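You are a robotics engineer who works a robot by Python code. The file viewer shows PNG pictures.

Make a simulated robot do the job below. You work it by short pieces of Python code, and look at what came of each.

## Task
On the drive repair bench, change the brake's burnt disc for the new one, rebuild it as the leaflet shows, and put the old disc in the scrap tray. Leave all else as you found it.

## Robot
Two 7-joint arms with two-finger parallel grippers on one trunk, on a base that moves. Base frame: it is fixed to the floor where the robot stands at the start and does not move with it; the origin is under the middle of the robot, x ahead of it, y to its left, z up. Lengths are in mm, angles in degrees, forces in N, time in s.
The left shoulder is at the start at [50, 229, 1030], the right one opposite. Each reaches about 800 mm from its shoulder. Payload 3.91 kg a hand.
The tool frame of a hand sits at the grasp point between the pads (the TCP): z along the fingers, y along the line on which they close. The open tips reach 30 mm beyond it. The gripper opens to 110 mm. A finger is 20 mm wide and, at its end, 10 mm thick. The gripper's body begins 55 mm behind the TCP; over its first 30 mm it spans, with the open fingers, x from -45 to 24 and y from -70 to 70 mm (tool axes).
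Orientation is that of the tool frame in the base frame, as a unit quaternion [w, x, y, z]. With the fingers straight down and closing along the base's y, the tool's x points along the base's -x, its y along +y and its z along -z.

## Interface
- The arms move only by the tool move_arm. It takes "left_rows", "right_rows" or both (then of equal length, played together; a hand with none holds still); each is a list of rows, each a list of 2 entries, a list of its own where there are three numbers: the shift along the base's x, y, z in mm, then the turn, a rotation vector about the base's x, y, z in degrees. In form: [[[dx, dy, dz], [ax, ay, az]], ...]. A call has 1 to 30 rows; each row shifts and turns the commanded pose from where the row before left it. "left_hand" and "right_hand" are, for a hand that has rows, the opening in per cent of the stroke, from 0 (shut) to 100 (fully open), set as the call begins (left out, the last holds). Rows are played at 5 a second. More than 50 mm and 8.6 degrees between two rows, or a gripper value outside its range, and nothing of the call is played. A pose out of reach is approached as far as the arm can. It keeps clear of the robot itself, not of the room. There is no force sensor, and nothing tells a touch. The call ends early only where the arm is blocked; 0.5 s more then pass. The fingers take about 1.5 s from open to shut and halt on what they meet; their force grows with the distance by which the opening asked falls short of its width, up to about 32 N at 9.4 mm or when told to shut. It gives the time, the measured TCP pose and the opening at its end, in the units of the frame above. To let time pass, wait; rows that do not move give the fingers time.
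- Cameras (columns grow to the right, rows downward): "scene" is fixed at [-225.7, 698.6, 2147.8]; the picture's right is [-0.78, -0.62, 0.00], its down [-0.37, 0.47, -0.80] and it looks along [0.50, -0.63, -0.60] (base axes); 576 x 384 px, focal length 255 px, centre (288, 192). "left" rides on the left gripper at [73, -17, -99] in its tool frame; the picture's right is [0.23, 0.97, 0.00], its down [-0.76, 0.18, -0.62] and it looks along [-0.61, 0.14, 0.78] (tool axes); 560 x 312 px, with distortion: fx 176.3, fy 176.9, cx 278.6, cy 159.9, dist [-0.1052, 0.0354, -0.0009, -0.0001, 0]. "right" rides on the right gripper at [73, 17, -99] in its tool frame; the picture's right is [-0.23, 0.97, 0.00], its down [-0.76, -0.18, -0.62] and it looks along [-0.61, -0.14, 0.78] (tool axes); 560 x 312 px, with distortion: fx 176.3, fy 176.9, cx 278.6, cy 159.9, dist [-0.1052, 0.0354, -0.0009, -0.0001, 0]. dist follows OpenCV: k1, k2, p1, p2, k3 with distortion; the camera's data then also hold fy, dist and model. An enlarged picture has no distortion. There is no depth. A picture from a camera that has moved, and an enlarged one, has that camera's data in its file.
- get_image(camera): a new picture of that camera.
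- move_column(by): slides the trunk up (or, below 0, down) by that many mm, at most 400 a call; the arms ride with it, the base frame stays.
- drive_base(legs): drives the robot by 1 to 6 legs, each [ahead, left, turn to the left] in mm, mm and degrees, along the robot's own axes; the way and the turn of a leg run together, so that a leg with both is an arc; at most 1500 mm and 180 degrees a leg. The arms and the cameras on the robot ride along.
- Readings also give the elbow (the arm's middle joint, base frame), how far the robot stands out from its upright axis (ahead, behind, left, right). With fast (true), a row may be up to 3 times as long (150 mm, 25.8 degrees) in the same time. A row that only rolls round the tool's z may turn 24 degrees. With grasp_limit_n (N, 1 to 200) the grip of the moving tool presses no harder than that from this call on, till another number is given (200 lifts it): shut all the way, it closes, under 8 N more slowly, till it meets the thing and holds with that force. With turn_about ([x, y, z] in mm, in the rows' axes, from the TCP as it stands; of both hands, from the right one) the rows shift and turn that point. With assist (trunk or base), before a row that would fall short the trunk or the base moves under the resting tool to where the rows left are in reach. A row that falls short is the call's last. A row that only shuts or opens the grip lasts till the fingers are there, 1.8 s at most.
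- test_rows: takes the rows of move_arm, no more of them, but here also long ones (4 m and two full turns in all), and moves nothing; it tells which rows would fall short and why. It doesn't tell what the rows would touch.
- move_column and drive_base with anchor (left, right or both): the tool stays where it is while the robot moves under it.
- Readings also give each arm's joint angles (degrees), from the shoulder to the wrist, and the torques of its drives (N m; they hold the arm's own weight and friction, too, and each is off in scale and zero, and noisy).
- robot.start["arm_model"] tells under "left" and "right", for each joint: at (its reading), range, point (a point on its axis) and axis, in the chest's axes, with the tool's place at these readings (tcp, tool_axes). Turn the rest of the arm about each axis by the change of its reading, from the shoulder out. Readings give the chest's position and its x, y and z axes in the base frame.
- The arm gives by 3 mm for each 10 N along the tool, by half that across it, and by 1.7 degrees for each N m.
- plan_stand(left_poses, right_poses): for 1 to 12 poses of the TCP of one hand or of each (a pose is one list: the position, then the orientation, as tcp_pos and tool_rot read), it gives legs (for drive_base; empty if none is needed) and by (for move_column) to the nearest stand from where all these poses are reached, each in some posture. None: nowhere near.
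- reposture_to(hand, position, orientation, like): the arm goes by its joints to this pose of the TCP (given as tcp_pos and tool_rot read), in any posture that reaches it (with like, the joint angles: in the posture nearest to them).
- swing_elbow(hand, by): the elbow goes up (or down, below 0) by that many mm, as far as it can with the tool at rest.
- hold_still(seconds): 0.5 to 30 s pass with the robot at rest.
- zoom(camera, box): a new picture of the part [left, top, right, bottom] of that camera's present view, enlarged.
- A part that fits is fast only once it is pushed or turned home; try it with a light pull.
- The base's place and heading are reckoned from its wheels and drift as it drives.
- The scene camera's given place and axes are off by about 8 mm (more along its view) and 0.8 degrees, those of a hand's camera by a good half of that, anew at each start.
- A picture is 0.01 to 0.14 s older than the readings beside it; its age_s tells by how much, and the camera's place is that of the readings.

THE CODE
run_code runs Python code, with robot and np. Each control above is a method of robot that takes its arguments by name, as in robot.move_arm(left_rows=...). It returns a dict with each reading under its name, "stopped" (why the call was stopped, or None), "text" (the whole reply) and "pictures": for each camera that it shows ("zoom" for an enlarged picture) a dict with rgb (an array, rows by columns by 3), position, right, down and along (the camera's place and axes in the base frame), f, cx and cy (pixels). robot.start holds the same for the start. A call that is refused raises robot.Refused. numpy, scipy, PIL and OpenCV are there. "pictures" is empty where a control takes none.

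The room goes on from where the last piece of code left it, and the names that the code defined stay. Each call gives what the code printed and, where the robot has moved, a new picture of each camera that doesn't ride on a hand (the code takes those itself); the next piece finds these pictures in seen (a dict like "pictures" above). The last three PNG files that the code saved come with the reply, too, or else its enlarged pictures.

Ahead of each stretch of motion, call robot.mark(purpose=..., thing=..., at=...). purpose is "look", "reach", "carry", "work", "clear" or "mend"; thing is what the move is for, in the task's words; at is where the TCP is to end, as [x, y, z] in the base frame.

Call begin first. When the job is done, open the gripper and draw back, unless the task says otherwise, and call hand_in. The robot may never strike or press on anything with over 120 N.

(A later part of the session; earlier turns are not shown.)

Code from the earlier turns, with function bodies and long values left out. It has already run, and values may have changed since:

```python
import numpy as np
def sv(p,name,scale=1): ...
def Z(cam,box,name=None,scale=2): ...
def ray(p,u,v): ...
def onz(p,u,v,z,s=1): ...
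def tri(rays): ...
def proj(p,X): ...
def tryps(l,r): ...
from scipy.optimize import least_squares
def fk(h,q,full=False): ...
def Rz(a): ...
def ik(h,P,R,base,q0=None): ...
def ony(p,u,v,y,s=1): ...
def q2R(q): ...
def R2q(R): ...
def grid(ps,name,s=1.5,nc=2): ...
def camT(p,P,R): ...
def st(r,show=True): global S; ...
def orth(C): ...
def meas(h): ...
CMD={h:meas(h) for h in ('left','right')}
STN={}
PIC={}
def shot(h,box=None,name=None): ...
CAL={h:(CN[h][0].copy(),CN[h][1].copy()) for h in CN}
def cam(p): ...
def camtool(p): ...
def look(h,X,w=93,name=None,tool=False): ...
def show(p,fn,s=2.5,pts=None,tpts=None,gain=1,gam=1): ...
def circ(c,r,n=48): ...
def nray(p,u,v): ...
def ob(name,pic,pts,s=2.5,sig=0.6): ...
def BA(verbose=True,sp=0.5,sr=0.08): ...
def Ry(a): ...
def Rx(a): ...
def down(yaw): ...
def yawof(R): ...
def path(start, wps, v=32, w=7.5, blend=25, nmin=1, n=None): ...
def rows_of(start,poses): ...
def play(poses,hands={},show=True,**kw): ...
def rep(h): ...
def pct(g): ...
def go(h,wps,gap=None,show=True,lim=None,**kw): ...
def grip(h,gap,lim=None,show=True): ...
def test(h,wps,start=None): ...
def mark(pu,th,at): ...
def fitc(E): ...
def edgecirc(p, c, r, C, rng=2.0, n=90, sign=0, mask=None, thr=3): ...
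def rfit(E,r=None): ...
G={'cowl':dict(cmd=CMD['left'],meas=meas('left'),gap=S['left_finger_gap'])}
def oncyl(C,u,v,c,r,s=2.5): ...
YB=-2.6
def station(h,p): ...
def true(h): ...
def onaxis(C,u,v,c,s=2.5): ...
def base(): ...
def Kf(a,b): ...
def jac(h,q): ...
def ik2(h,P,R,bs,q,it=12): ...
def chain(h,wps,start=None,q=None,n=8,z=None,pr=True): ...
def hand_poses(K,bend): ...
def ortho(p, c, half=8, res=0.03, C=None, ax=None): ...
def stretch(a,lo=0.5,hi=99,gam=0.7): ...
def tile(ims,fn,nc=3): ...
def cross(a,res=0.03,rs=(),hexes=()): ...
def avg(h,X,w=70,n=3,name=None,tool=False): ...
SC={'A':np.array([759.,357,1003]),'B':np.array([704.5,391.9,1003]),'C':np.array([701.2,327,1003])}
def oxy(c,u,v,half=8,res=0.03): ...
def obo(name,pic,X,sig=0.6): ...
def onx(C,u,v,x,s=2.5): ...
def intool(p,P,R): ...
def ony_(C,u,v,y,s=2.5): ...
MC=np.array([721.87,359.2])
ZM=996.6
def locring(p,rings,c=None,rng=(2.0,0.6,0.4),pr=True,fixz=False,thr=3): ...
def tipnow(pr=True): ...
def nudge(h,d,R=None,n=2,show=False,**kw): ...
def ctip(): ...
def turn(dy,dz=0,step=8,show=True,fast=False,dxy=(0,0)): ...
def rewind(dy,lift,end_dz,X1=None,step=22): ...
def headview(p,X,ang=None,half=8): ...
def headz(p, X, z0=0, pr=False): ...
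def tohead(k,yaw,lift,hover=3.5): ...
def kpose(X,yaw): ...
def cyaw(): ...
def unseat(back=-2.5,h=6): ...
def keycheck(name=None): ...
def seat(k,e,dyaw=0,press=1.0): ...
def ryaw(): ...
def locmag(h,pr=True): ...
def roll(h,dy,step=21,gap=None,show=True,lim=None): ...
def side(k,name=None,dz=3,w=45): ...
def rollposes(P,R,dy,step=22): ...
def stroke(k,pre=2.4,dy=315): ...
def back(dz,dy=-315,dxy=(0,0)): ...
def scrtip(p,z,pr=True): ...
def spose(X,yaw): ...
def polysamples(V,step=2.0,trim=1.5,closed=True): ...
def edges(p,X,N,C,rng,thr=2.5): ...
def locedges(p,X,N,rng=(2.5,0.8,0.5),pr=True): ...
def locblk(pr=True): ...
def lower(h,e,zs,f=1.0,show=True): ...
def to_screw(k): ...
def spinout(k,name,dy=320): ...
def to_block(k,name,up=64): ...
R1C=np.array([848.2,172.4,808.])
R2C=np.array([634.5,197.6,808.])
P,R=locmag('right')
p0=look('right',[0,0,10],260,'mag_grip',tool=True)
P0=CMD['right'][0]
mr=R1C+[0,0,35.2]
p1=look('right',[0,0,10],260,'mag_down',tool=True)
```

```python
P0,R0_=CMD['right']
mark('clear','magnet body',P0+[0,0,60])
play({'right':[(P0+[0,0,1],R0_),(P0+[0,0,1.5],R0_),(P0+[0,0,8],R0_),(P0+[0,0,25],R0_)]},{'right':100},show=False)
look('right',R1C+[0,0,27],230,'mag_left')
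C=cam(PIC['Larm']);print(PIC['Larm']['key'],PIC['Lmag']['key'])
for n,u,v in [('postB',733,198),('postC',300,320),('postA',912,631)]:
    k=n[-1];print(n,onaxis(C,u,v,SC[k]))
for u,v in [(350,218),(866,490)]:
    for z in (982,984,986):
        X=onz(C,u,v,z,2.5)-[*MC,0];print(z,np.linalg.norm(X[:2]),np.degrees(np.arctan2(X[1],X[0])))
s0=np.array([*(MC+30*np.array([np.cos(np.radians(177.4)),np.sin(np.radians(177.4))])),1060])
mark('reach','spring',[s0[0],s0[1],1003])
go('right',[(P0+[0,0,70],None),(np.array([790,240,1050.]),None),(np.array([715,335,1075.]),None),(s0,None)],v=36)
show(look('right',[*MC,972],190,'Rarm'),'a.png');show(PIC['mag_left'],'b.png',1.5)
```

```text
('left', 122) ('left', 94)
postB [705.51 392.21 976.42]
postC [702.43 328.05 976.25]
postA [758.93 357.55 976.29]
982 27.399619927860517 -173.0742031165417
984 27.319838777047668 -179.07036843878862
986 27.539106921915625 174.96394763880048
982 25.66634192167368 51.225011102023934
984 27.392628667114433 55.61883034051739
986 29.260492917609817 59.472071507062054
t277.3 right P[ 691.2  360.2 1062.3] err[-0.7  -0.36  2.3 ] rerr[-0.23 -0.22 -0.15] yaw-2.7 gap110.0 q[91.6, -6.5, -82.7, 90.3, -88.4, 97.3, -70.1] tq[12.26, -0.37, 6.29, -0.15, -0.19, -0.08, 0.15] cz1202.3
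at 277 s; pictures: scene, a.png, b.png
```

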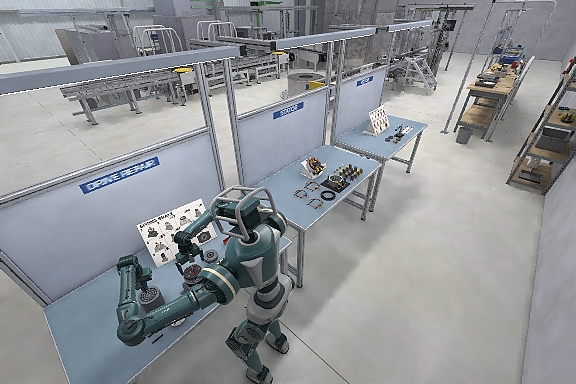

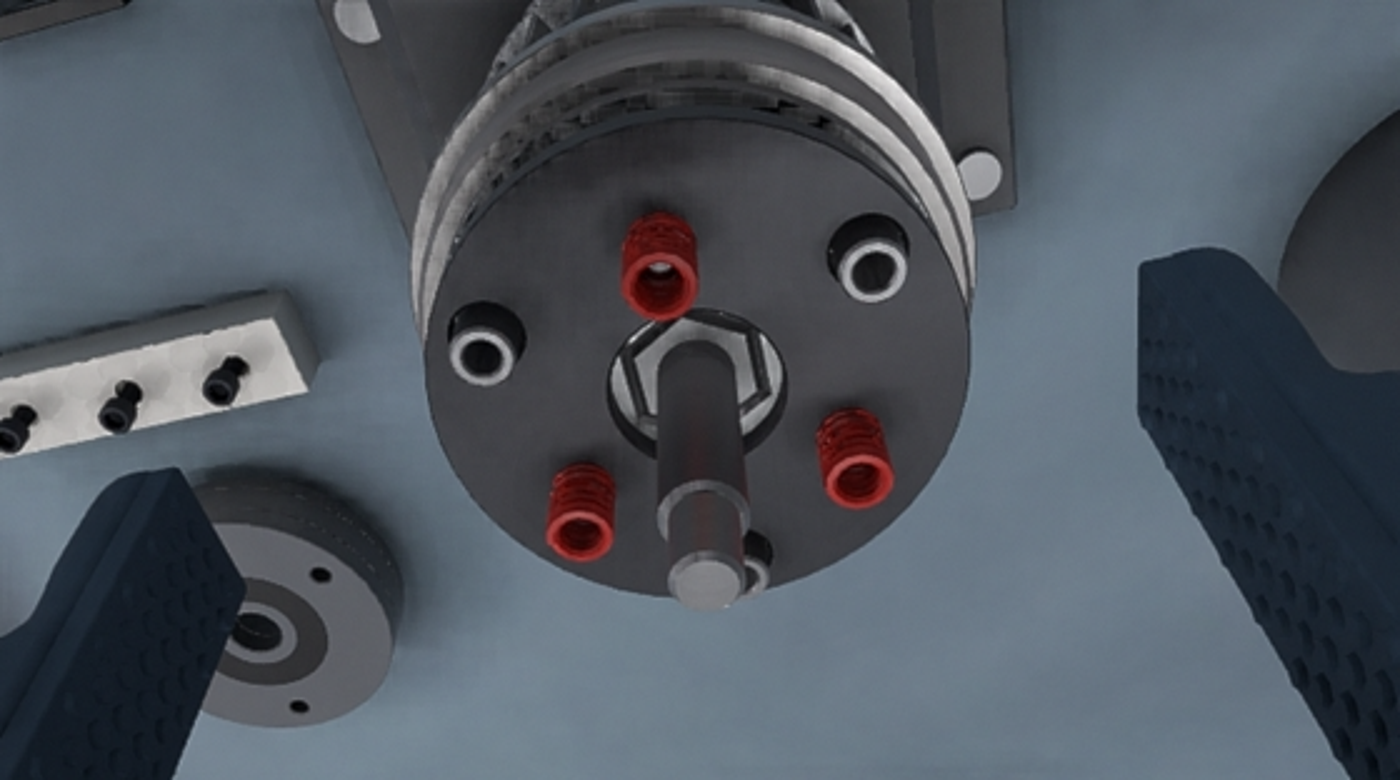

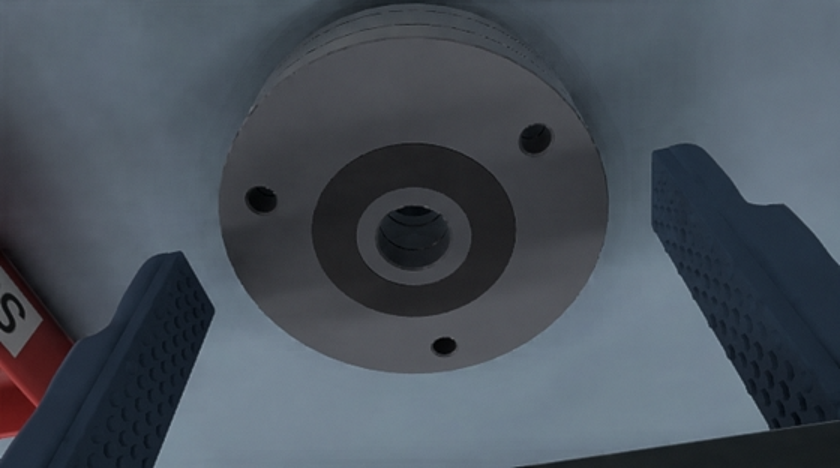

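```python
PO={k:MC+37.03*np.array([np.cos(np.radians(a)),np.sin(np.radians(a))]) for k,a in zip('ABC',(-2.6,117.4,237.4))}
pr_=avg('right',[*MC,976],130,2,'Rarm2');pl_=avg('left',[*MC,978],130,2,'Larm2')
for p in (pr_,pl_):
    for k in 'ABC':
        print(p['h'],k,PO[k],[np.r_[x[0],x[1:]] for x in [rfit(edgecirc(p,[*PO[k],976.3],r,cam(p),0.9,sign=s_,n=60)) for r,s_ in ((3.4,1),(4.7,-1))]])
tile([cross(stretch(ortho(p,[*PO[k],976.3])),rs=[3.4,4.7]) for p in (pr_,pl_) for k in 'ABC'],'a.png')
show(pr_,'b.png')
```

```text
right A [758.86 357.52] [array([758.81, 357.72,   3.33,   0.08,  28.  ]), array([759.31, 357.81,   4.87,   0.07,  35.  ])]
right B [704.83 392.08] [array([705.21, 392.21,   3.61,   0.02,  60.  ]), array([705.18, 392.23,   4.9 ,   0.01,  59.  ])]
right C [701.92 328.  ] [array([702.43, 328.13,   3.56,   0.02,  52.  ]), array([702.43, 328.1 ,   4.94,   0.03,  58.  ])]
left A [758.86 357.52] [array([758.88, 357.08,   3.49,   0.05,  59.  ]), array([758.89, 357.15,   4.99,   0.05,  50.  ])]
left B [704.83 392.08] [array([704.71, 392.24,   3.1 ,   0.09,  60.  ]), array([704.78, 391.7 ,   4.99,   0.04,  46.  ])]
Traceback (most recent call last):
  File "code94", line 6, in <module>
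    print(p['h'],k,PO[k],[np.r_[x[0],x[1:]] for x in [rfit(edgecirc(p,[*PO[k],976.3],r,cam(p),0.9,sign=s_,n=60)) for r,s_ in ((3.4,1),(4.7,-1))]])
                                                      ~~~~^^^^^^^^^^^^^^^^^^^^^^^^^^^^^^^^^^^^^^^^^^^^^^^^^^^^^^
  File "code22", line 19, in rfit
    c,r0=fitc(E)
         ~~~~^^^
  File "code20", line 13, in fitc
    A=np.c_[2*E[:,:2],np.ones(len(E))];c=np.linalg.lstsq(A,(E[:,:2]**2).sum(1),rcond=None)[0];return c[:2],np.sqrt(c[2]+c[:2]@c[:2])
              ~^^^^^^
IndexError: too many indices for array: array is 1-dimensional, but 2 were indexed
at 277 s; pictures: 634_zoom.png, 636_zoom.png, 637_zoom.png
```

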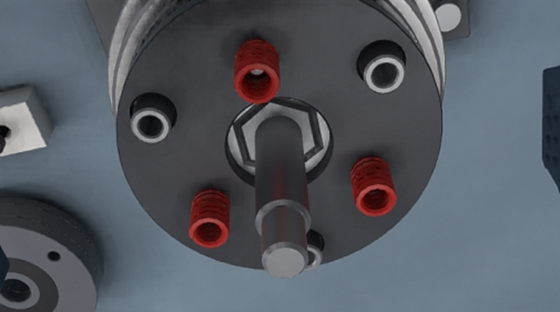

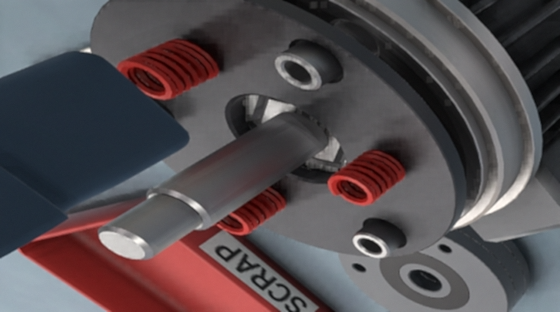

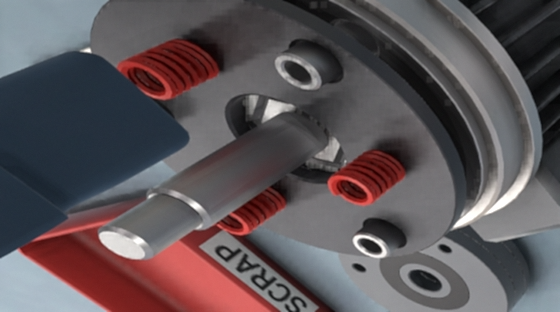

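```python
def locring(p,rings,c=None,rng=(2.0,0.6,0.4),pr=True,fixz=False,thr=3):
    c=MC if c is None else c;s=STN[p['key']];s.setdefault('Pb',s['P'].copy());s.setdefault('Rb',s['R'])
    for rg in rng:
        C=cam(p);o=C['position'];D=[]
        for ring in rings:
            z,r=ring[:2];cc=ring[2] if len(ring)>2 else c
            E=edgecirc(p,[cc[0],cc[1],z],r,C,rg,n=120 if r>10 else 40,thr=thr,sign=ring[3] if len(ring)>3 else 0)
            if len(E): D.append(np.c_[E-o,np.full(len(E),z),np.full(len(E),r),np.tile(cc[:2],(len(E),1))])
        D=np.vstack(D)
        def f(x):
            oo=o+x;X=oo+D[:,:3]*((D[:,3]-oo[2])/D[:,2])[:,None];return np.r_[np.linalg.norm(X[:,:2]-D[:,5:7],axis=1)-D[:,4],x[2]*(10 if fixz else 0.05)]
        so=least_squares(f,np.zeros(3),loss='cauchy',f_scale=0.08 if rg<1 else 0.3);s['Pb']=s['Pb']+so.x
    if pr: print('loc',p['h'],'true-cmd',s['Pb']-s['cmd'][0],'true-read',s['Pb']-s['P'],'n',len(D),'med',round(np.median(np.abs(so.fun)),3))
    return s['Pb'],s['Rb']
# the left hand has not moved since its fix on the magnet's rings
STN[PIC['Larm']['key']]['Pb']=STN[PIC['Lmag']['key']]['Pb'].copy();STN[PIC['Larm']['key']]['Rb']=STN[PIC['Lmag']['key']]['R']
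p=PIC['Larm']
for z in (976.0,976.5):
  for k in 'ABC':
    x=rfit(edgecirc(p,[*PO[k],z],4.93,cam(p),0.9,sign=-1,n=60));print(z,k,x[0]-PO[k],x[1:])
for z in (1021.5,1022,1022.5):
    x=rfit(edgecirc(p,[*MC,z],5,cam(p),0.9,sign=-1,n=60));print(z,x[0]-MC,x[1:])
for z in (969,969.5):
    x=rfit(edgecirc(p,[*MC,z],47,cam(p),0.9,n=120));print(z,x[0]-MC,x[1:])
```

```text
976.0 A [-0.33 -0.57] (np.float64(5.011068912071928), np.float64(0.06393975965128407), 50)
976.0 B [-0.6  -0.51] (np.float64(4.9671595449500945), np.float64(0.029833931231086908), 53)
976.0 C [-0.5  -0.57] (np.float64(4.959585295305284), np.float64(0.06397754064592176), 46)
976.5 A [-0.51  0.08] (np.float64(4.977836570470709), np.float64(0.0606119494663977), 54)
976.5 B [-0.65  0.08] (np.float64(4.943909144458089), np.float64(0.03235119267863862), 57)
976.5 C [-0.55  0.17] (np.float64(4.955335258667217), np.float64(0.04361365206856904), 58)
1021.5 [-0.38  0.45] (np.float64(5.2101824473629375), np.float64(0.2028418205664657), 34)
1022 [-0.49 -0.39] (np.float64(4.616023885032722), np.float64(0.029807236586205654), 42)
1022.5 [-0.64  0.49] (np.float64(4.575427165145771), np.float64(0.02957809986126314), 36)
969 [-0.57 -0.03] (np.float64(46.76303269485606), np.float64(0.07551549646011324), 75)
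969.5 [-0.55  0.41] (np.float64(46.83715078006483), np.float64(0.11940824996654698), 65)
at 277 s; pictures: none, as the robot has not moved
```

```python
ZP=976.45
POSTS=[(ZP,4.94,PO[k],-1) for k in 'ABC']
def locpost(h,pr=True,extra=[]):
    P,R=meas(h);d=np.linalg.norm(P+R@CAL[h][0]-[*MC,ZP]);w=float(np.clip(176*150/d,80,190))
    p=look(h,[*MC,ZP],w,'post');return locring(p,POSTS+extra,rng=(1.4,0.6,0.4),pr=pr)
locring(PIC['Larm'],POSTS,rng=(1.4,.6,.4));locring(pr_,POSTS,rng=(1.4,.6,.4))
for n,a,b in [(177.4,(350,218),(659,287)),(57.4,(866,490),(860,481))]:
    X,res=tri([ray(cam(PIC['Larm']),a[0]/2.5,a[1]/2.5),ray(cam(PIC['Rarm']),b[0]/2.5,b[1]/2.5)]);d=X[:2]-MC;print(X,res,np.linalg.norm(d),np.degrees(np.arctan2(d[1],d[0])))
for z in (968.8,969.2,969.6):
    x=rfit(edgecirc(pr_,[*MC,z],47,cam(pr_),0.9,n=120));print(z,x[0]-MC,x[1:]);x=rfit(edgecirc(pr_,[*MC,z],15.5,cam(pr_),1.2,n=120));print(z,x[0]-MC,x[1:])
ang={1:177.4,2:297.4,3:57.4}
SP={k:MC+27.7*np.array([np.cos(np.radians(a)),np.sin(np.radians(a))]) for k,a in ang.items()}
ps={k:avg('right',[*SP[k],982],60,2,'spr%d'%k) for k in SP}
tile([cross(stretch(ortho(ps[k],[*SP[k],984.3],10,0.04),gam=.6),0.04,rs=[6,4]) for k in SP],'a.png')
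show(avg('right',[*MC,965],70,3,'hub0'),'b.png',gam=.7)
```

```text
loc left true-cmd [ 1.33 -0.21 -1.31] true-read [-0.68  0.71  0.17] n 112 med 0.055
loc right true-cmd [-1.49 -0.21  2.24] true-read [-0.42 -0.12  0.15] n 98 med 0.063
[693.79 360.37 984.94] [0.03, 0.03] 28.105873912452683 177.61509415882202
[736.58 383.08 984.89] [0.17, 0.17] 28.047242965364816 58.36600670759876
968.8 [-0.13  0.06] (np.float64(46.95682419951531), np.float64(0.04215516188664736), 89)
968.8 [ 0.5  -0.07] (np.float64(15.568251684948923), np.float64(0.16312431161153818), 97)
969.2 [-0.35  0.11] (np.float64(46.857407609864886), np.float64(0.043460620550348494), 93)
969.2 [ 0.38 -0.03] (np.float64(15.46781316661036), np.float64(0.18691092912377716), 94)
969.6 [-0.53  0.15] (np.float64(46.75891094810921), np.float64(0.04195950500287893), 85)
969.6 [0.09 0.01] (np.float64(15.471403734586824), np.float64(0.16299876643459044), 93)
at 277 s; pictures: a.png, b.png
```

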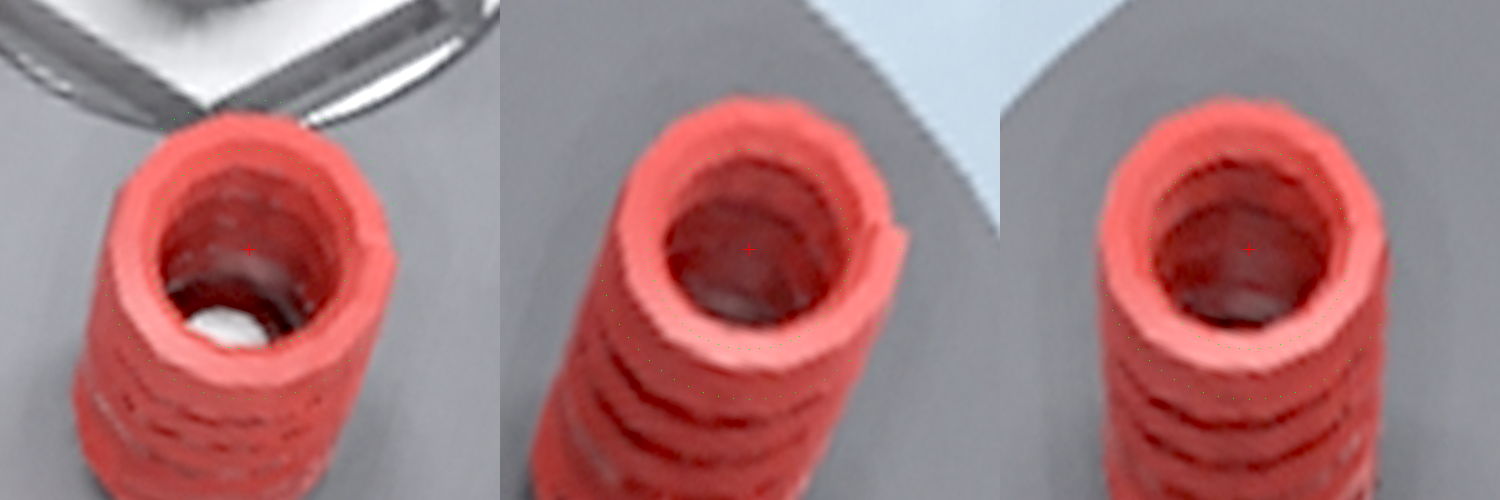

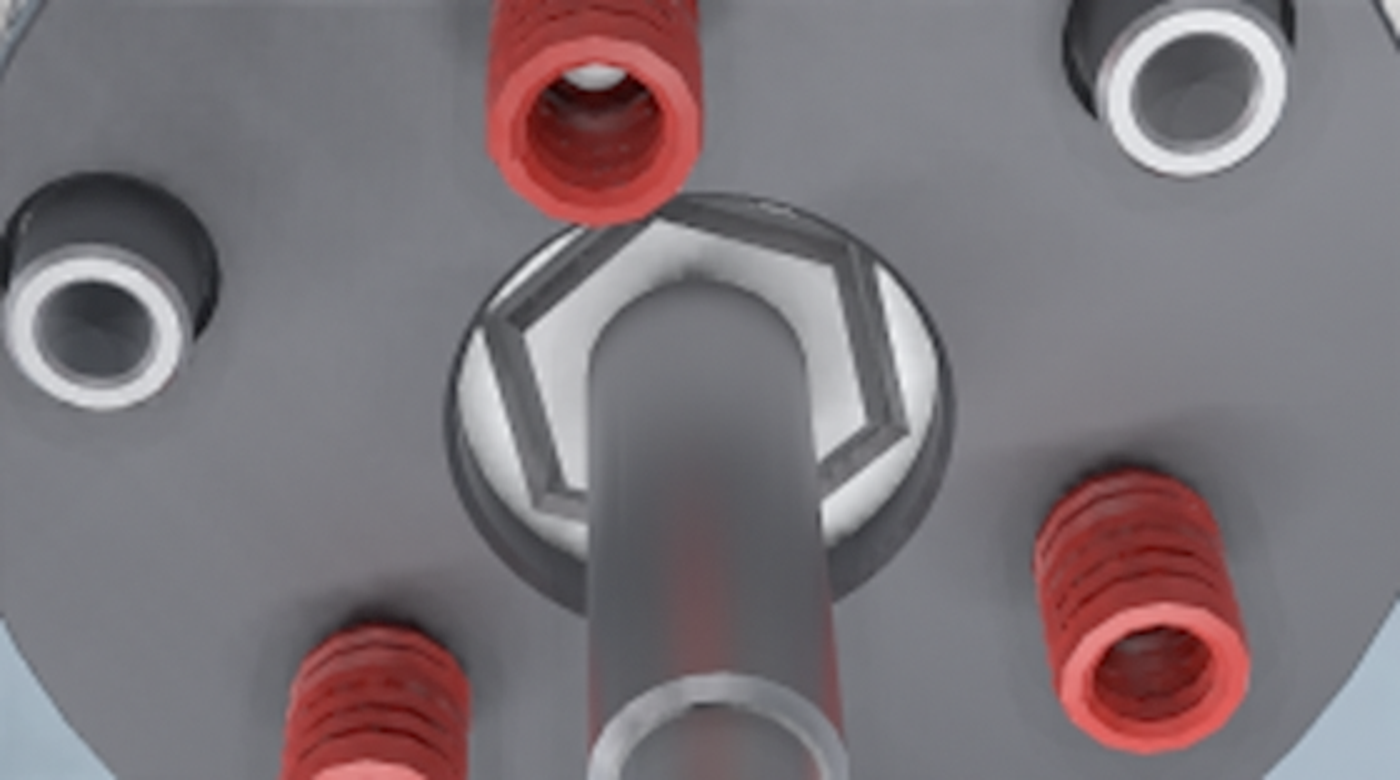

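```python
SP={k:MC+28.0*np.array([np.cos(np.radians(a)),np.sin(np.radians(a))]) for k,a in ang.items()}
ZS=1004.5
P,R=true('right')
tgt=np.array([*SP[1],ZS]);d=tgt-P
go('right',[(CMD['right'][0]+[d[0],d[1],-20],None),(CMD['right'][0]+[d[0],d[1],-38],None,9)],gap=21,v=10)
P,R=locpost('right');print(P-tgt)
nudge('right',(tgt-P)*[.7,.7,1],n=3)
P,R=locpost('right');print(P-tgt)
p0=look('right',[0,0,22],93,tool=True)
grip('right',0,lim=12)
p1=look('right',[0,0,22],93,'sp1_grip',tool=True)
SPOT={1:np.array([915,262.]),2:np.array([885,262.]),3:np.array([855,262.])}
mark('carry','spring',[*SPOT[1],837])
go('right',[(CMD['right'][0]+[0,0,16],None)],v=5)
grid([p0,p1,look('right',[0,0,22],93,'sp1_up',tool=True),look('left',[*SP[1],980],90)],'a.png',1.4)
```

```text
t278.8 right P[ 694.4  360.1 1024.4] err[-0.99 -0.58  2.4 ] rerr[-0.23 -0.22 -0.04] yaw-2.6 gap20.8 q[88.3, -6.1, -86.4, 90.3, -91.7, 94.0, -70.8] tq[12.34, -0.98, 6.49, -0.69, -0.17, -0.07, 0.05] cz1202.3
loc right true-cmd [-0.69  0.18  2.6 ] true-read [ 0.67  0.18 -0.23] n 59 med 0.057
[ 0.8   0.39 20.1 ]
loc right true-cmd [-0.37 -0.96  1.9 ] true-read [-0.66 -0.42  0.19] n 51 med 0.05
[ 0.56 -1.02 -0.7 ]
t280.9 right P[ 695.4  359.4 1002.7] err[ 0.57 -1.01  0.8 ] rerr[-0.12 -0.23 -0.04] yaw-2.6 gap11.2 q[86.5, -5.8, -88.5, 90.7, -93.6, 92.1, -70.7] tq[12.7, -0.68, 6.64, 0.04, -0.08, 0.02, 0.14] cz1202.3
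t282.2 right P[ 694.5  358.5 1019.7] err[-0.33 -1.91  1.8 ] rerr[-0.12 -0.23 -0.04] yaw-2.6 gap11.2 q[88.0, -5.7, -86.9, 90.9, -92.0, 93.5, -70.7] tq[12.82, -0.47, 6.56, 0.09, -0.04, 0.03, 0.14] cz1202.3
at 282 s; pictures: scene, a.png
```

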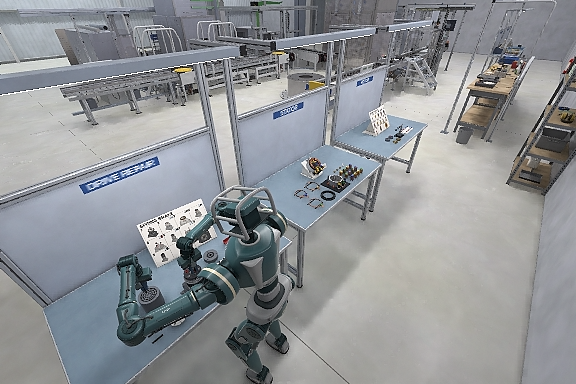

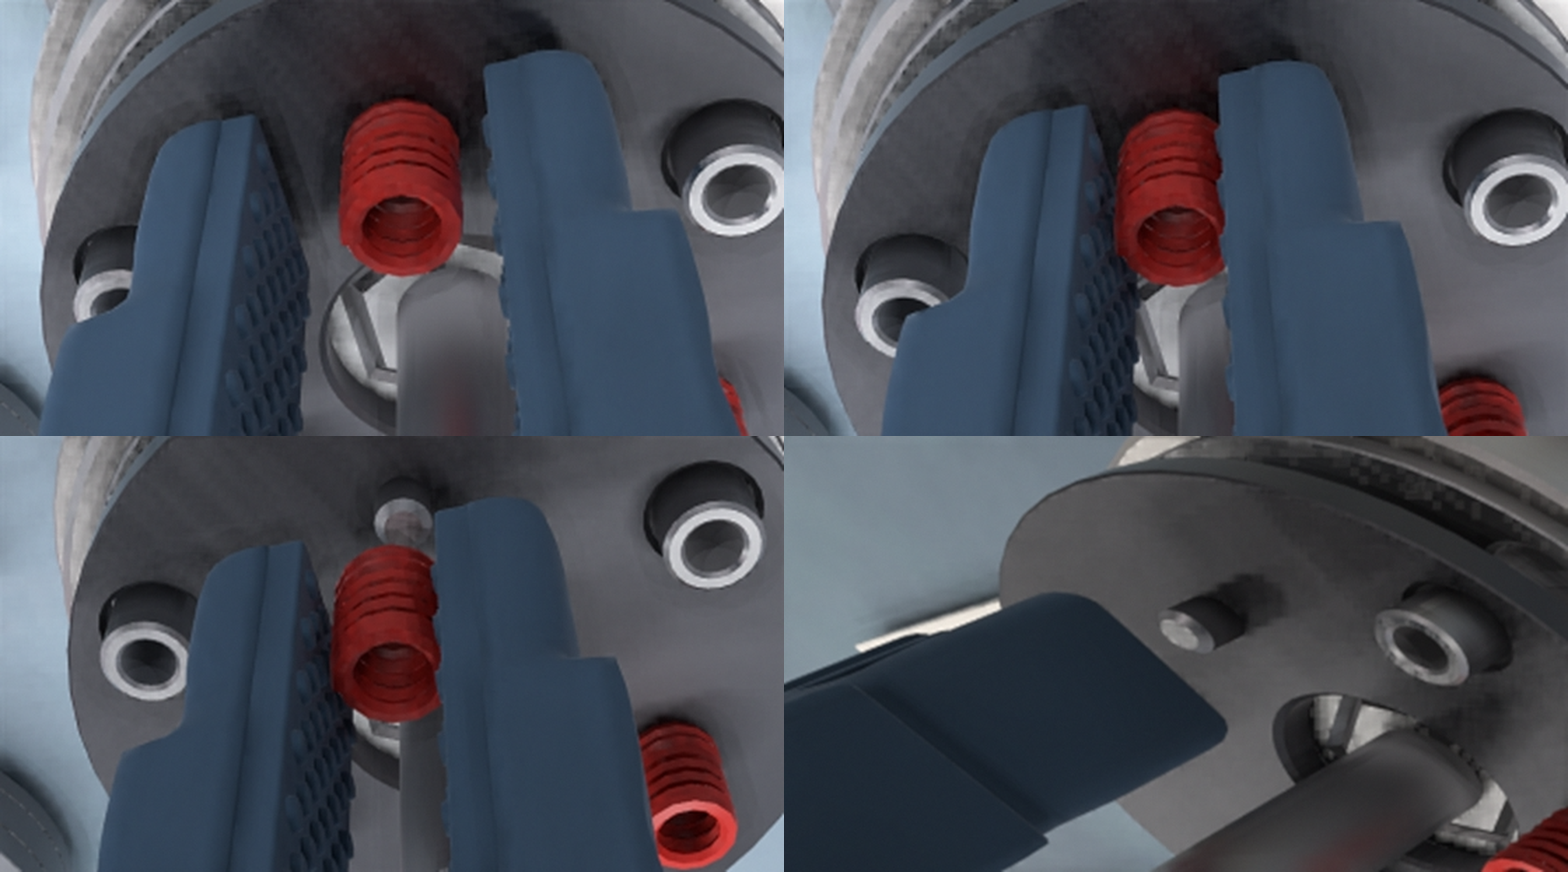

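```python
def spring_down(k,yaw=YB):
    P0,R0_=CMD['right'];X=SPOT[k];y0=ryaw()
    mark('carry','spring',[*X,836])
    go('right',[(np.array([P0[0],P0[1],1064.]),None,20),(np.array([800,290,1055.]),down((y0+yaw)/2)),(np.array([X[0]-10,X[1],940.]),down(yaw)),(np.array([*X,852.]),down(yaw)),(np.array([*X,835.2]),down(yaw),5)],v=34,blend=12)
    p0=look('right',[0,0,22],93,tool=True)
    P0,R0_=CMD['right'];mark('clear','spring',P0+[0,0,25])
    play({'right':[(P0,R0_),(P0,R0_),(P0+[0,0,6],R0_),(P0+[0,0,22],R0_)]},{'right':pct(21)},show=False)
    return p0,look('right',[*X,810],110,'spot%d'%k)
a,b=spring_down(1);grid([PIC['sp1_up'],a,b],'a.png',1,3)
```

```text
t286.2 right P[915.3 261.8 837.1] err[ 0.3 -0.2  1.9] rerr[-0.12 -0.23 -0.04] yaw-2.6 gap11.2 q[72.1, 2.8, -94.0, 51.6, -101.5, 75.3, -116.3] tq[16.37, -1.65, 4.83, 0.53, -0.15, 0.03, 0.13] cz1202.3
at 288 s; pictures: scene, a.png
```

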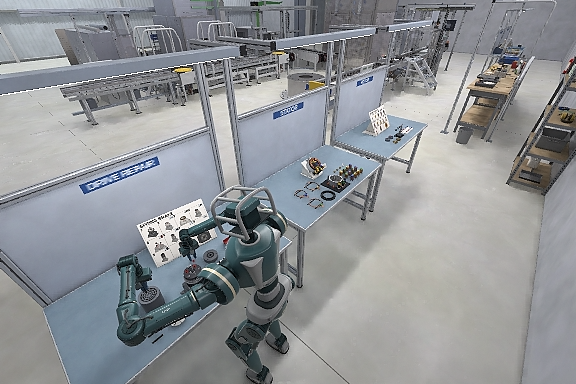

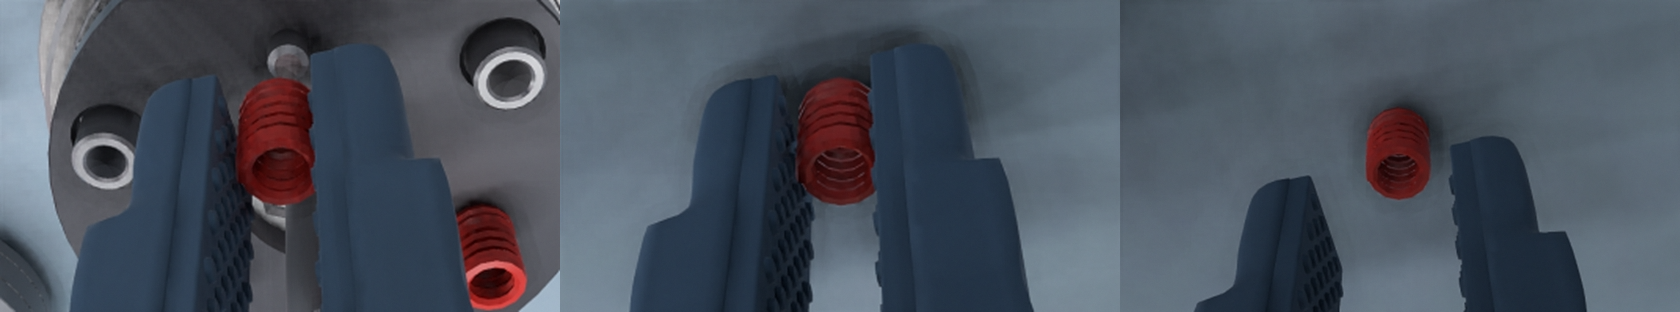

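```python
SY={1:-2.6,2:-62.6,3:-122.6}
def spring_up(k):
    P0,R0_=CMD['right'];tgt=np.array([*SP[k],ZS]);y0=ryaw();y=SY[k]
    mark('reach','spring',tgt)
    go('right',[(P0+[0,0,60],None),(np.array([805,295,1040.]),down((y0+y)/2)),(np.array([*SP[k],1066.])+[8,-4,0],down(y)),(np.array([*SP[k],1045.]),down(y),20),(np.array([*SP[k],1022.]),down(y),12)],v=36,blend=12)
    P,R=locpost('right');print(P-tgt)
    assert np.linalg.norm((P-tgt)[:2])<3
    nudge('right',(tgt-P)*[.6,.6,1],n=3)
    p0=look('right',[0,0,22],93,tool=True)
    grip('right',0,lim=12)
    return p0,look('right',[0,0,22],93,tool=True)
a,b=spring_up(2);grid([a,b,look('left',[*SP[2],980],90)],'a.png',1,3)
```

```text
t291.0 right P[ 735.3  334.4 1024. ] err[0.54 0.06 2.  ] rerr[-0.   -0.   -0.17] yaw-62.8 gap21.2 q[88.0, 0.0, -86.0, 90.4, -91.9, 94.1, -17.0] tq[13.06, -0.79, 6.19, -0.09, -0.17, -0.04, 0.06] cz1202.3
loc right true-cmd [-0.01  0.06  1.87] true-read [ 0.03 -0.21 -0.13] n 98 med 0.042
[-0.01  0.06 19.37]
t293.3 right P[ 734.8  335.8 1004. ] err[0.04 1.49 1.37] rerr[-0.   -0.    0.08] yaw-62.5 gap11.4 q[86.3, 0.1, -87.7, 90.4, -93.7, 92.4, -17.1] tq[13.35, -0.29, 6.68, 0.66, -0.13, -0.09, 0.03] cz1202.3
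at 293 s; pictures: scene, a.png
```

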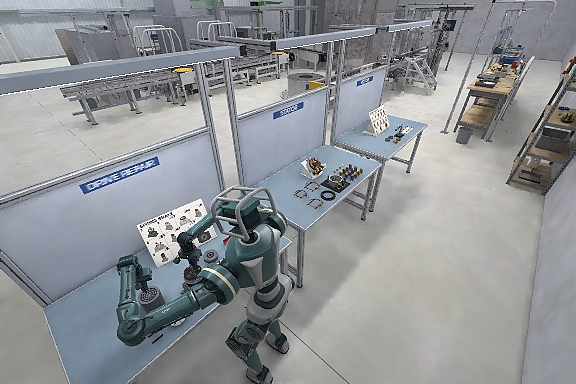

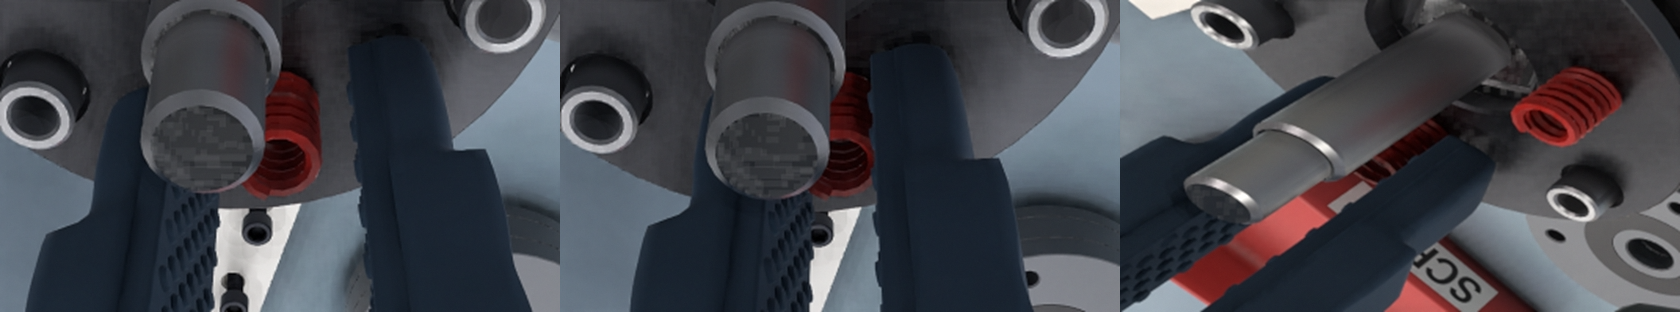

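```python
def spring_down(k,yaw=YB):
    P0,R0_=CMD['right'];X=SPOT[k];y0=ryaw()
    mark('carry','spring',[*X,836])
    go('right',[(P0+[0,0,12],None,6),(np.array([P0[0],P0[1],1064.]),None,22),(np.array([800,290,1055.]),down((y0+yaw)/2)),(np.array([X[0]-4,X[1],940.]),down(yaw)),(np.array([*X,852.]),down(yaw)),(np.array([*X,835.0]),down(yaw),5)],v=34,blend=12)
    p0=look('right',[0,0,22],93,tool=True)
    P0,R0_=CMD['right'];mark('clear','spring',P0+[0,0,25])
    play({'right':[(P0,R0_),(P0,R0_),(P0+[0,0,6],R0_),(P0+[0,0,22],R0_)]},{'right':pct(21)},show=False)
    return p0,look('right',[*X,810],110,'spot%d'%k)
a,b=spring_down(2)
c,d=spring_up(3);grid([a,b,c,d],'a.png',1.2)
```

```text
t297.7 right P[885.  260.6 836.6] err[ 0.  -1.4  1.6] rerr[ 0.    0.11 -0.26] yaw-2.9 gap11.4 q[72.1, 6.6, -95.2, 62.4, -102.6, 75.7, -108.8] tq[15.01, -2.18, 5.36, 0.89, -0.12, -0.09, 0.06] cz1202.3
t303.9 right P[ 736.7  381.9 1024.1] err[-0.26 -0.89  2.1 ] rerr[0.05 0.16 0.09] yaw-122.5 gap21.3 q[86.9, -8.9, -84.6, 78.3, -93.9, 95.1, 39.6] tq[13.36, -0.42, 6.18, 0.18, -0.16, -0.01, 0.14] cz1202.2
loc right true-cmd [-1.06 -0.77  1.63] true-read [-0.69  0.11 -0.03] n 71 med 0.066
[-1.06 -0.77 19.13]
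t305.9 right P[ 738.1  381.1 1004.2] err[ 0.51 -2.15  1.33] rerr[0.05 0.16 0.09] yaw-122.5 gap11.5 q[85.3, -8.9, -86.3, 78.0, -95.3, 93.3, 39.3] tq[13.32, -1.15, 6.31, 0.46, -0.12, -0.02, 0.08] cz1202.2
at 306 s; pictures: scene, a.png
```

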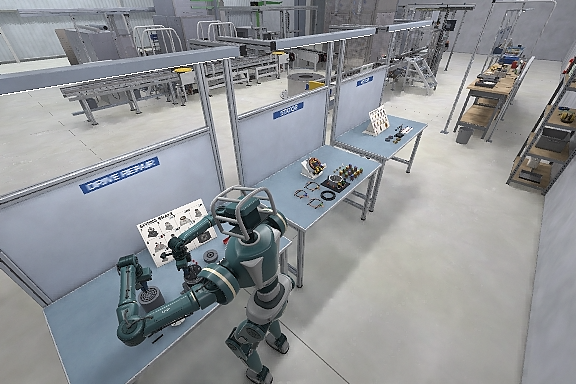

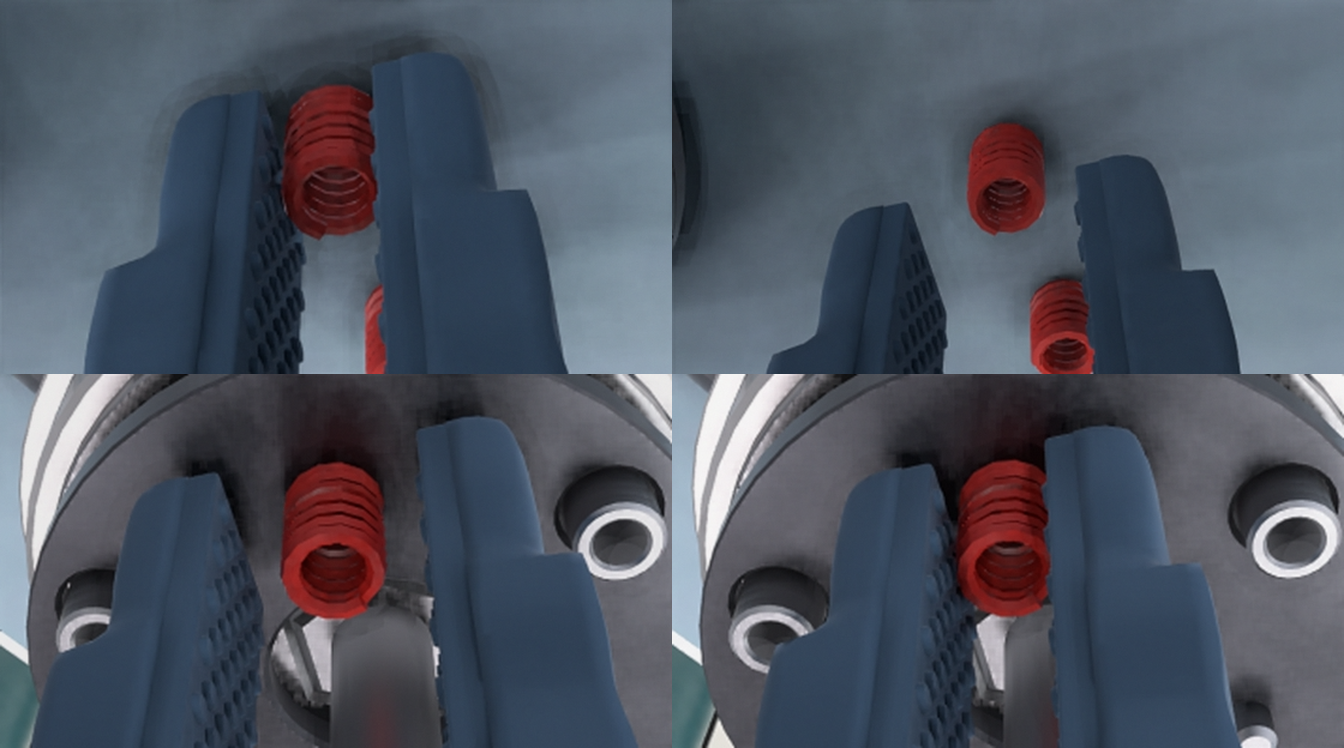

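```python
a,b=spring_down(3)
P0,R0_=CMD['right'];ZA=991.5
mark('reach','armature plate',[*MC,ZA])
go('right',[(P0+[0,0,70],None),(np.array([805,295,1040.]),None),(np.array([*MC,1068.])+[10,-5,0],None),(np.array([*MC,1045.]),None,20),(np.array([*MC,1018.]),None,14)],gap=107,v=36,blend=12,lim=200)
P,R=locpost('right');print(P-[*MC,ZA])
grid([a,b],'b.png',1.2);show(avg('right',[*MC,970],170,2,'Rarm3'),'a.png',gam=.7)
```

```text
t312.1 right P[855.9 259.8 836.2] err[ 0.9 -2.2  1.2] rerr[0.01 0.23 0.08] yaw-2.5 gap11.2 q[71.2, 9.1, -95.1, 71.0, -105.1, 76.6, -102.7] tq[15.13, -2.32, 5.61, 0.82, 0.0, -0.04, 0.11] cz1200.5
t316.5 right P[ 722.8  358.4 1017.8] err[ 0.93 -0.8  -0.2 ] rerr[ 0.23 -0.01 -0.04] yaw-2.6 gap107.2 q[87.8, -4.6, -86.5, 87.0, -92.4, 93.3, -75.8] tq[12.94, -0.56, 6.28, 0.22, -0.15, -0.05, 0.12] cz1200.5
loc right true-cmd [ 0.64 -0.03 -0.19] true-read [ 0.98  0.16 -0.25] n 51 med 0.062
[ 0.64 -0.03 26.31]
at 316 s; pictures: scene, b.png, a.png
```

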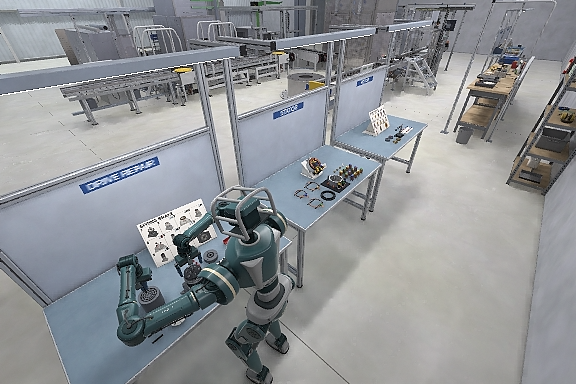

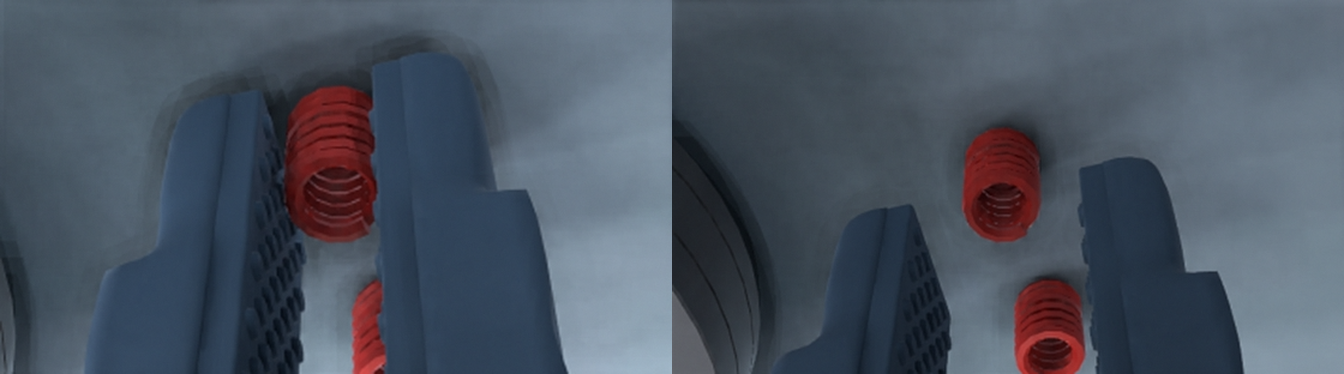

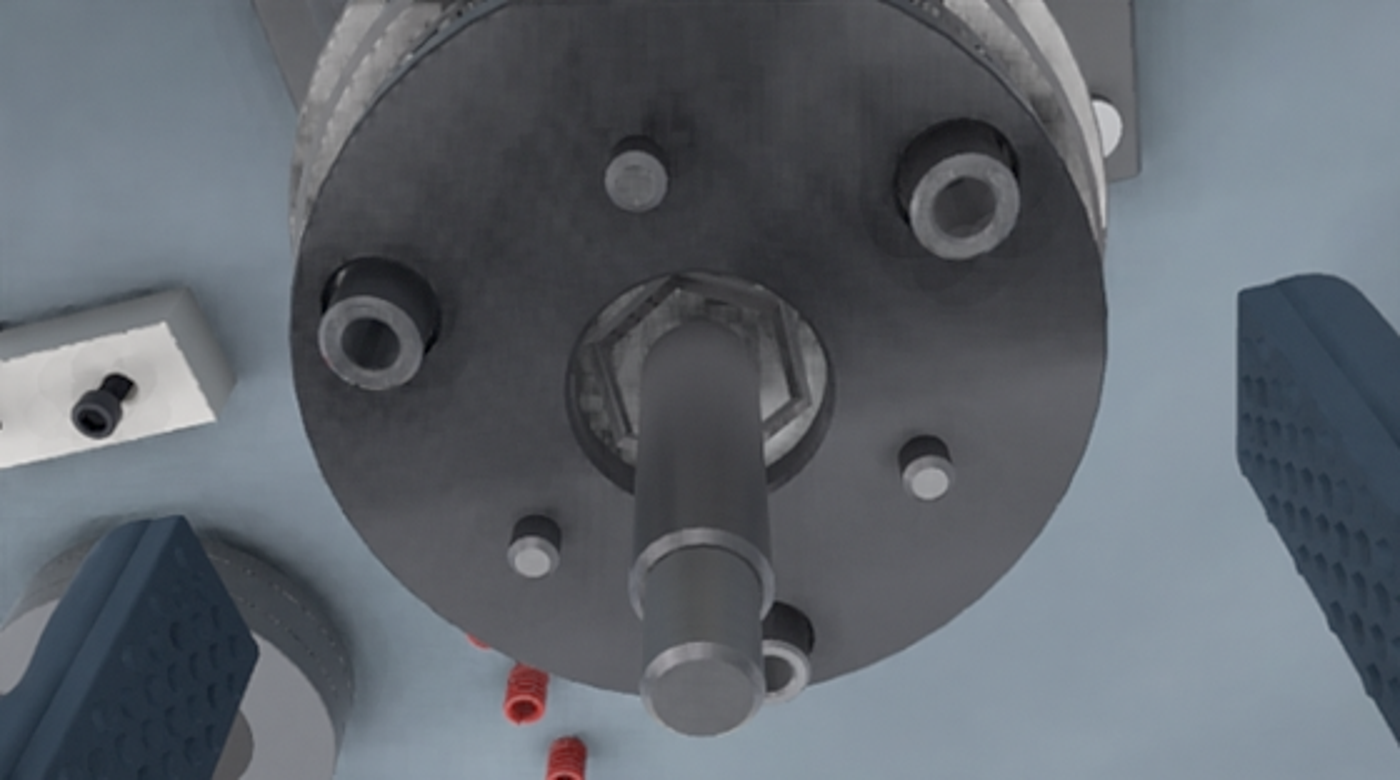

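```python
ARM=[(968.7,46.97)]
P,R=locpost('right',extra=ARM);print(P-[*MC,ZA])
nudge('right',(np.array([*MC,ZA])-P)*[.6,.6,1],n=4)
P,R=locpost('right',extra=ARM);print(P-[*MC,ZA])
grip('right',0)
P,R=locpost('right',extra=ARM);print(P-[*MC,ZA]);G['arm']=dict(cmd=CMD['right'],true=(P.copy(),R.copy()))
p0=avg('right',[0,0,22],220,2,'arm_grip',tool=True)
mark('work','armature plate',CMD['right'][0]+[0,0,16])
go('right',[(CMD['right'][0]+[0,0,16],None)],v=3)
p1=avg('right',[0,0,22],220,2,'arm_up',tool=True);grid([p0,p1],'a.png',1.4)
show(look('left',[*MC,968],130,'Larm4'),'b.png',gam=.6)
```

```text
loc right true-cmd [-0.27  0.27  1.31] true-read [0.07 0.46 1.25] n 105 med 0.055
[-0.27  0.27 27.81]
loc right true-cmd [-0.3  -0.18  0.71] true-read [ 0.56 -0.4   0.07] n 107 med 0.061
[-0.13 -0.34 -0.61]
t318.6 right P[722.3 359.1 991.5] err[0.27 0.06 1.31] rerr[ 0.23 -0.01 -0.15] yaw-2.7 gap93.4 q[85.3, -4.5, -89.1, 86.9, -94.8, 90.8, -75.9] tq[13.4, -1.6, 6.65, 0.25, -0.07, -0.05, 0.12] cz1200.5
loc right true-cmd [-0.4   0.04  0.35] true-read [ 0.46 -0.18 -0.29] n 101 med 0.068
[-0.23 -0.12 -0.97]
t320.5 right P[ 721.6  358.2 1006. ] err[-0.43 -0.84 -0.19] rerr[ 0.11 -0.   -0.15] yaw-2.7 gap93.4 q[86.9, -4.5, -87.7, 86.9, -93.4, 92.2, -75.9] tq[14.36, -0.79, 7.26, -0.41, -0.02, 0.06, 0.06] cz1200.5
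at 320 s; pictures: scene, a.png, b.png
```

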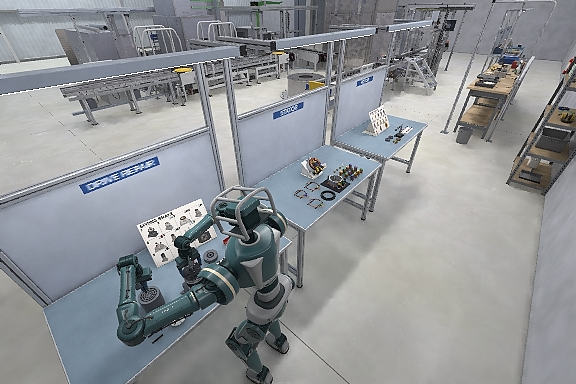

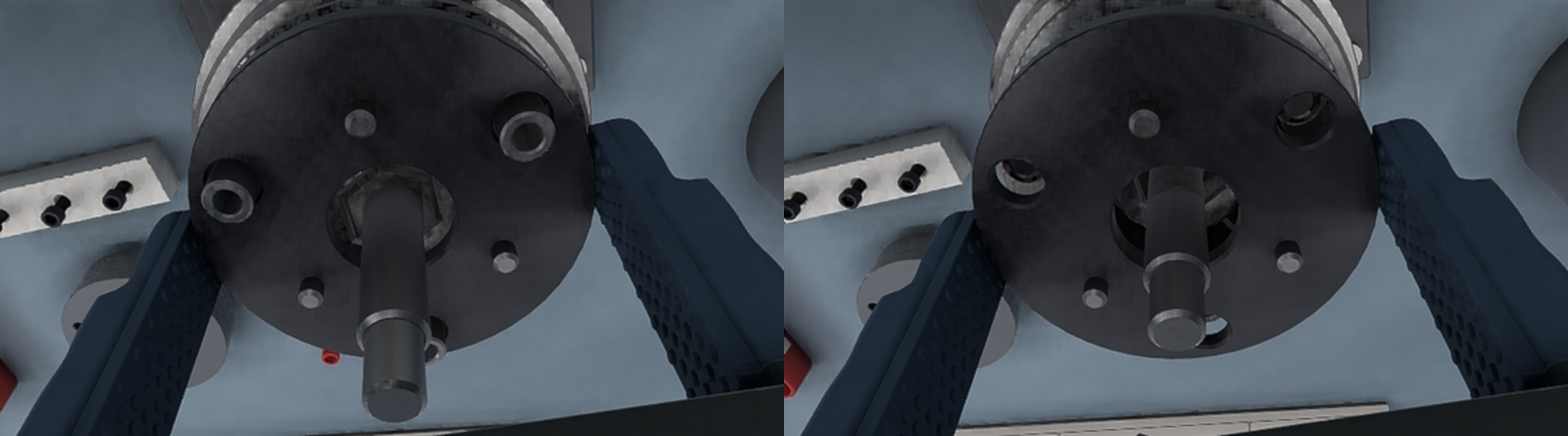

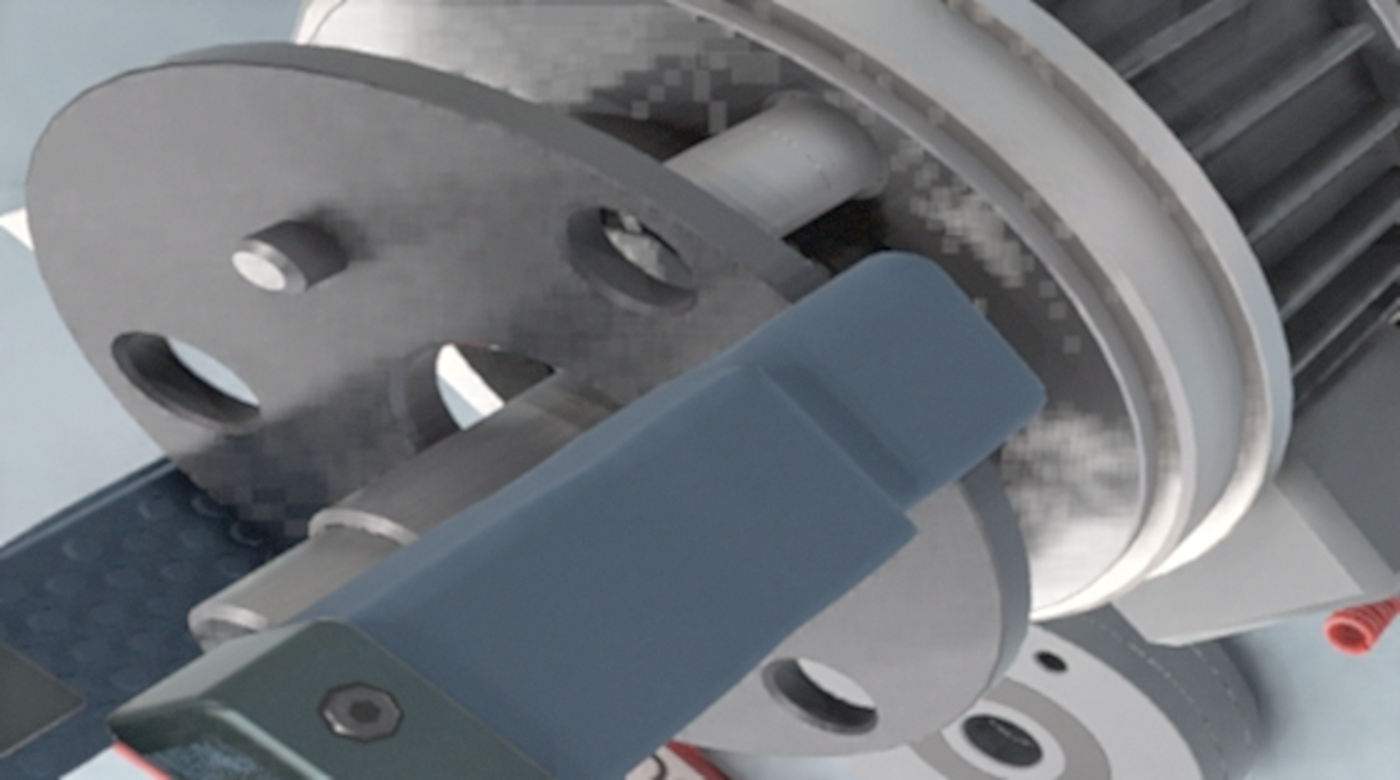

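```python
P0=CMD['right'][0];ar=R2C+[0,0,24.8]
mark('carry','armature plate',ar)
go('right',[(np.array([P0[0],P0[1],1062.]),None,14),(P0*[1,1,0]+[-15,-40,1066],None),(np.array([655,232,1040.]),None),(ar+[3,2,120],None),(ar+[0,0,16],None),(ar,None,5)],v=30,blend=10)
G['arm_rest']=dict(cmd=CMD['right'])
p1=avg('right',[0,0,22],220,1,'arm_down',tool=True);grid([PIC['arm_up'],p1],'a.png',1.4)
show(look('left',[*MC,968],130,'Ldisc'),'b.png',gam=.7)
```

```text
t324.6 right P[636.  197.7 835.2] err[1.5 0.1 2.4] rerr[ 0.23 -0.01 -0.04] yaw-2.6 gap93.4 q[67.1, 19.9, -106.6, 120.5, -121.3, 81.2, -60.9] tq[9.49, -1.2, 5.04, 2.34, -0.28, -0.19, 0.05] cz1201.0
at 325 s; pictures: scene, a.png, b.png
```

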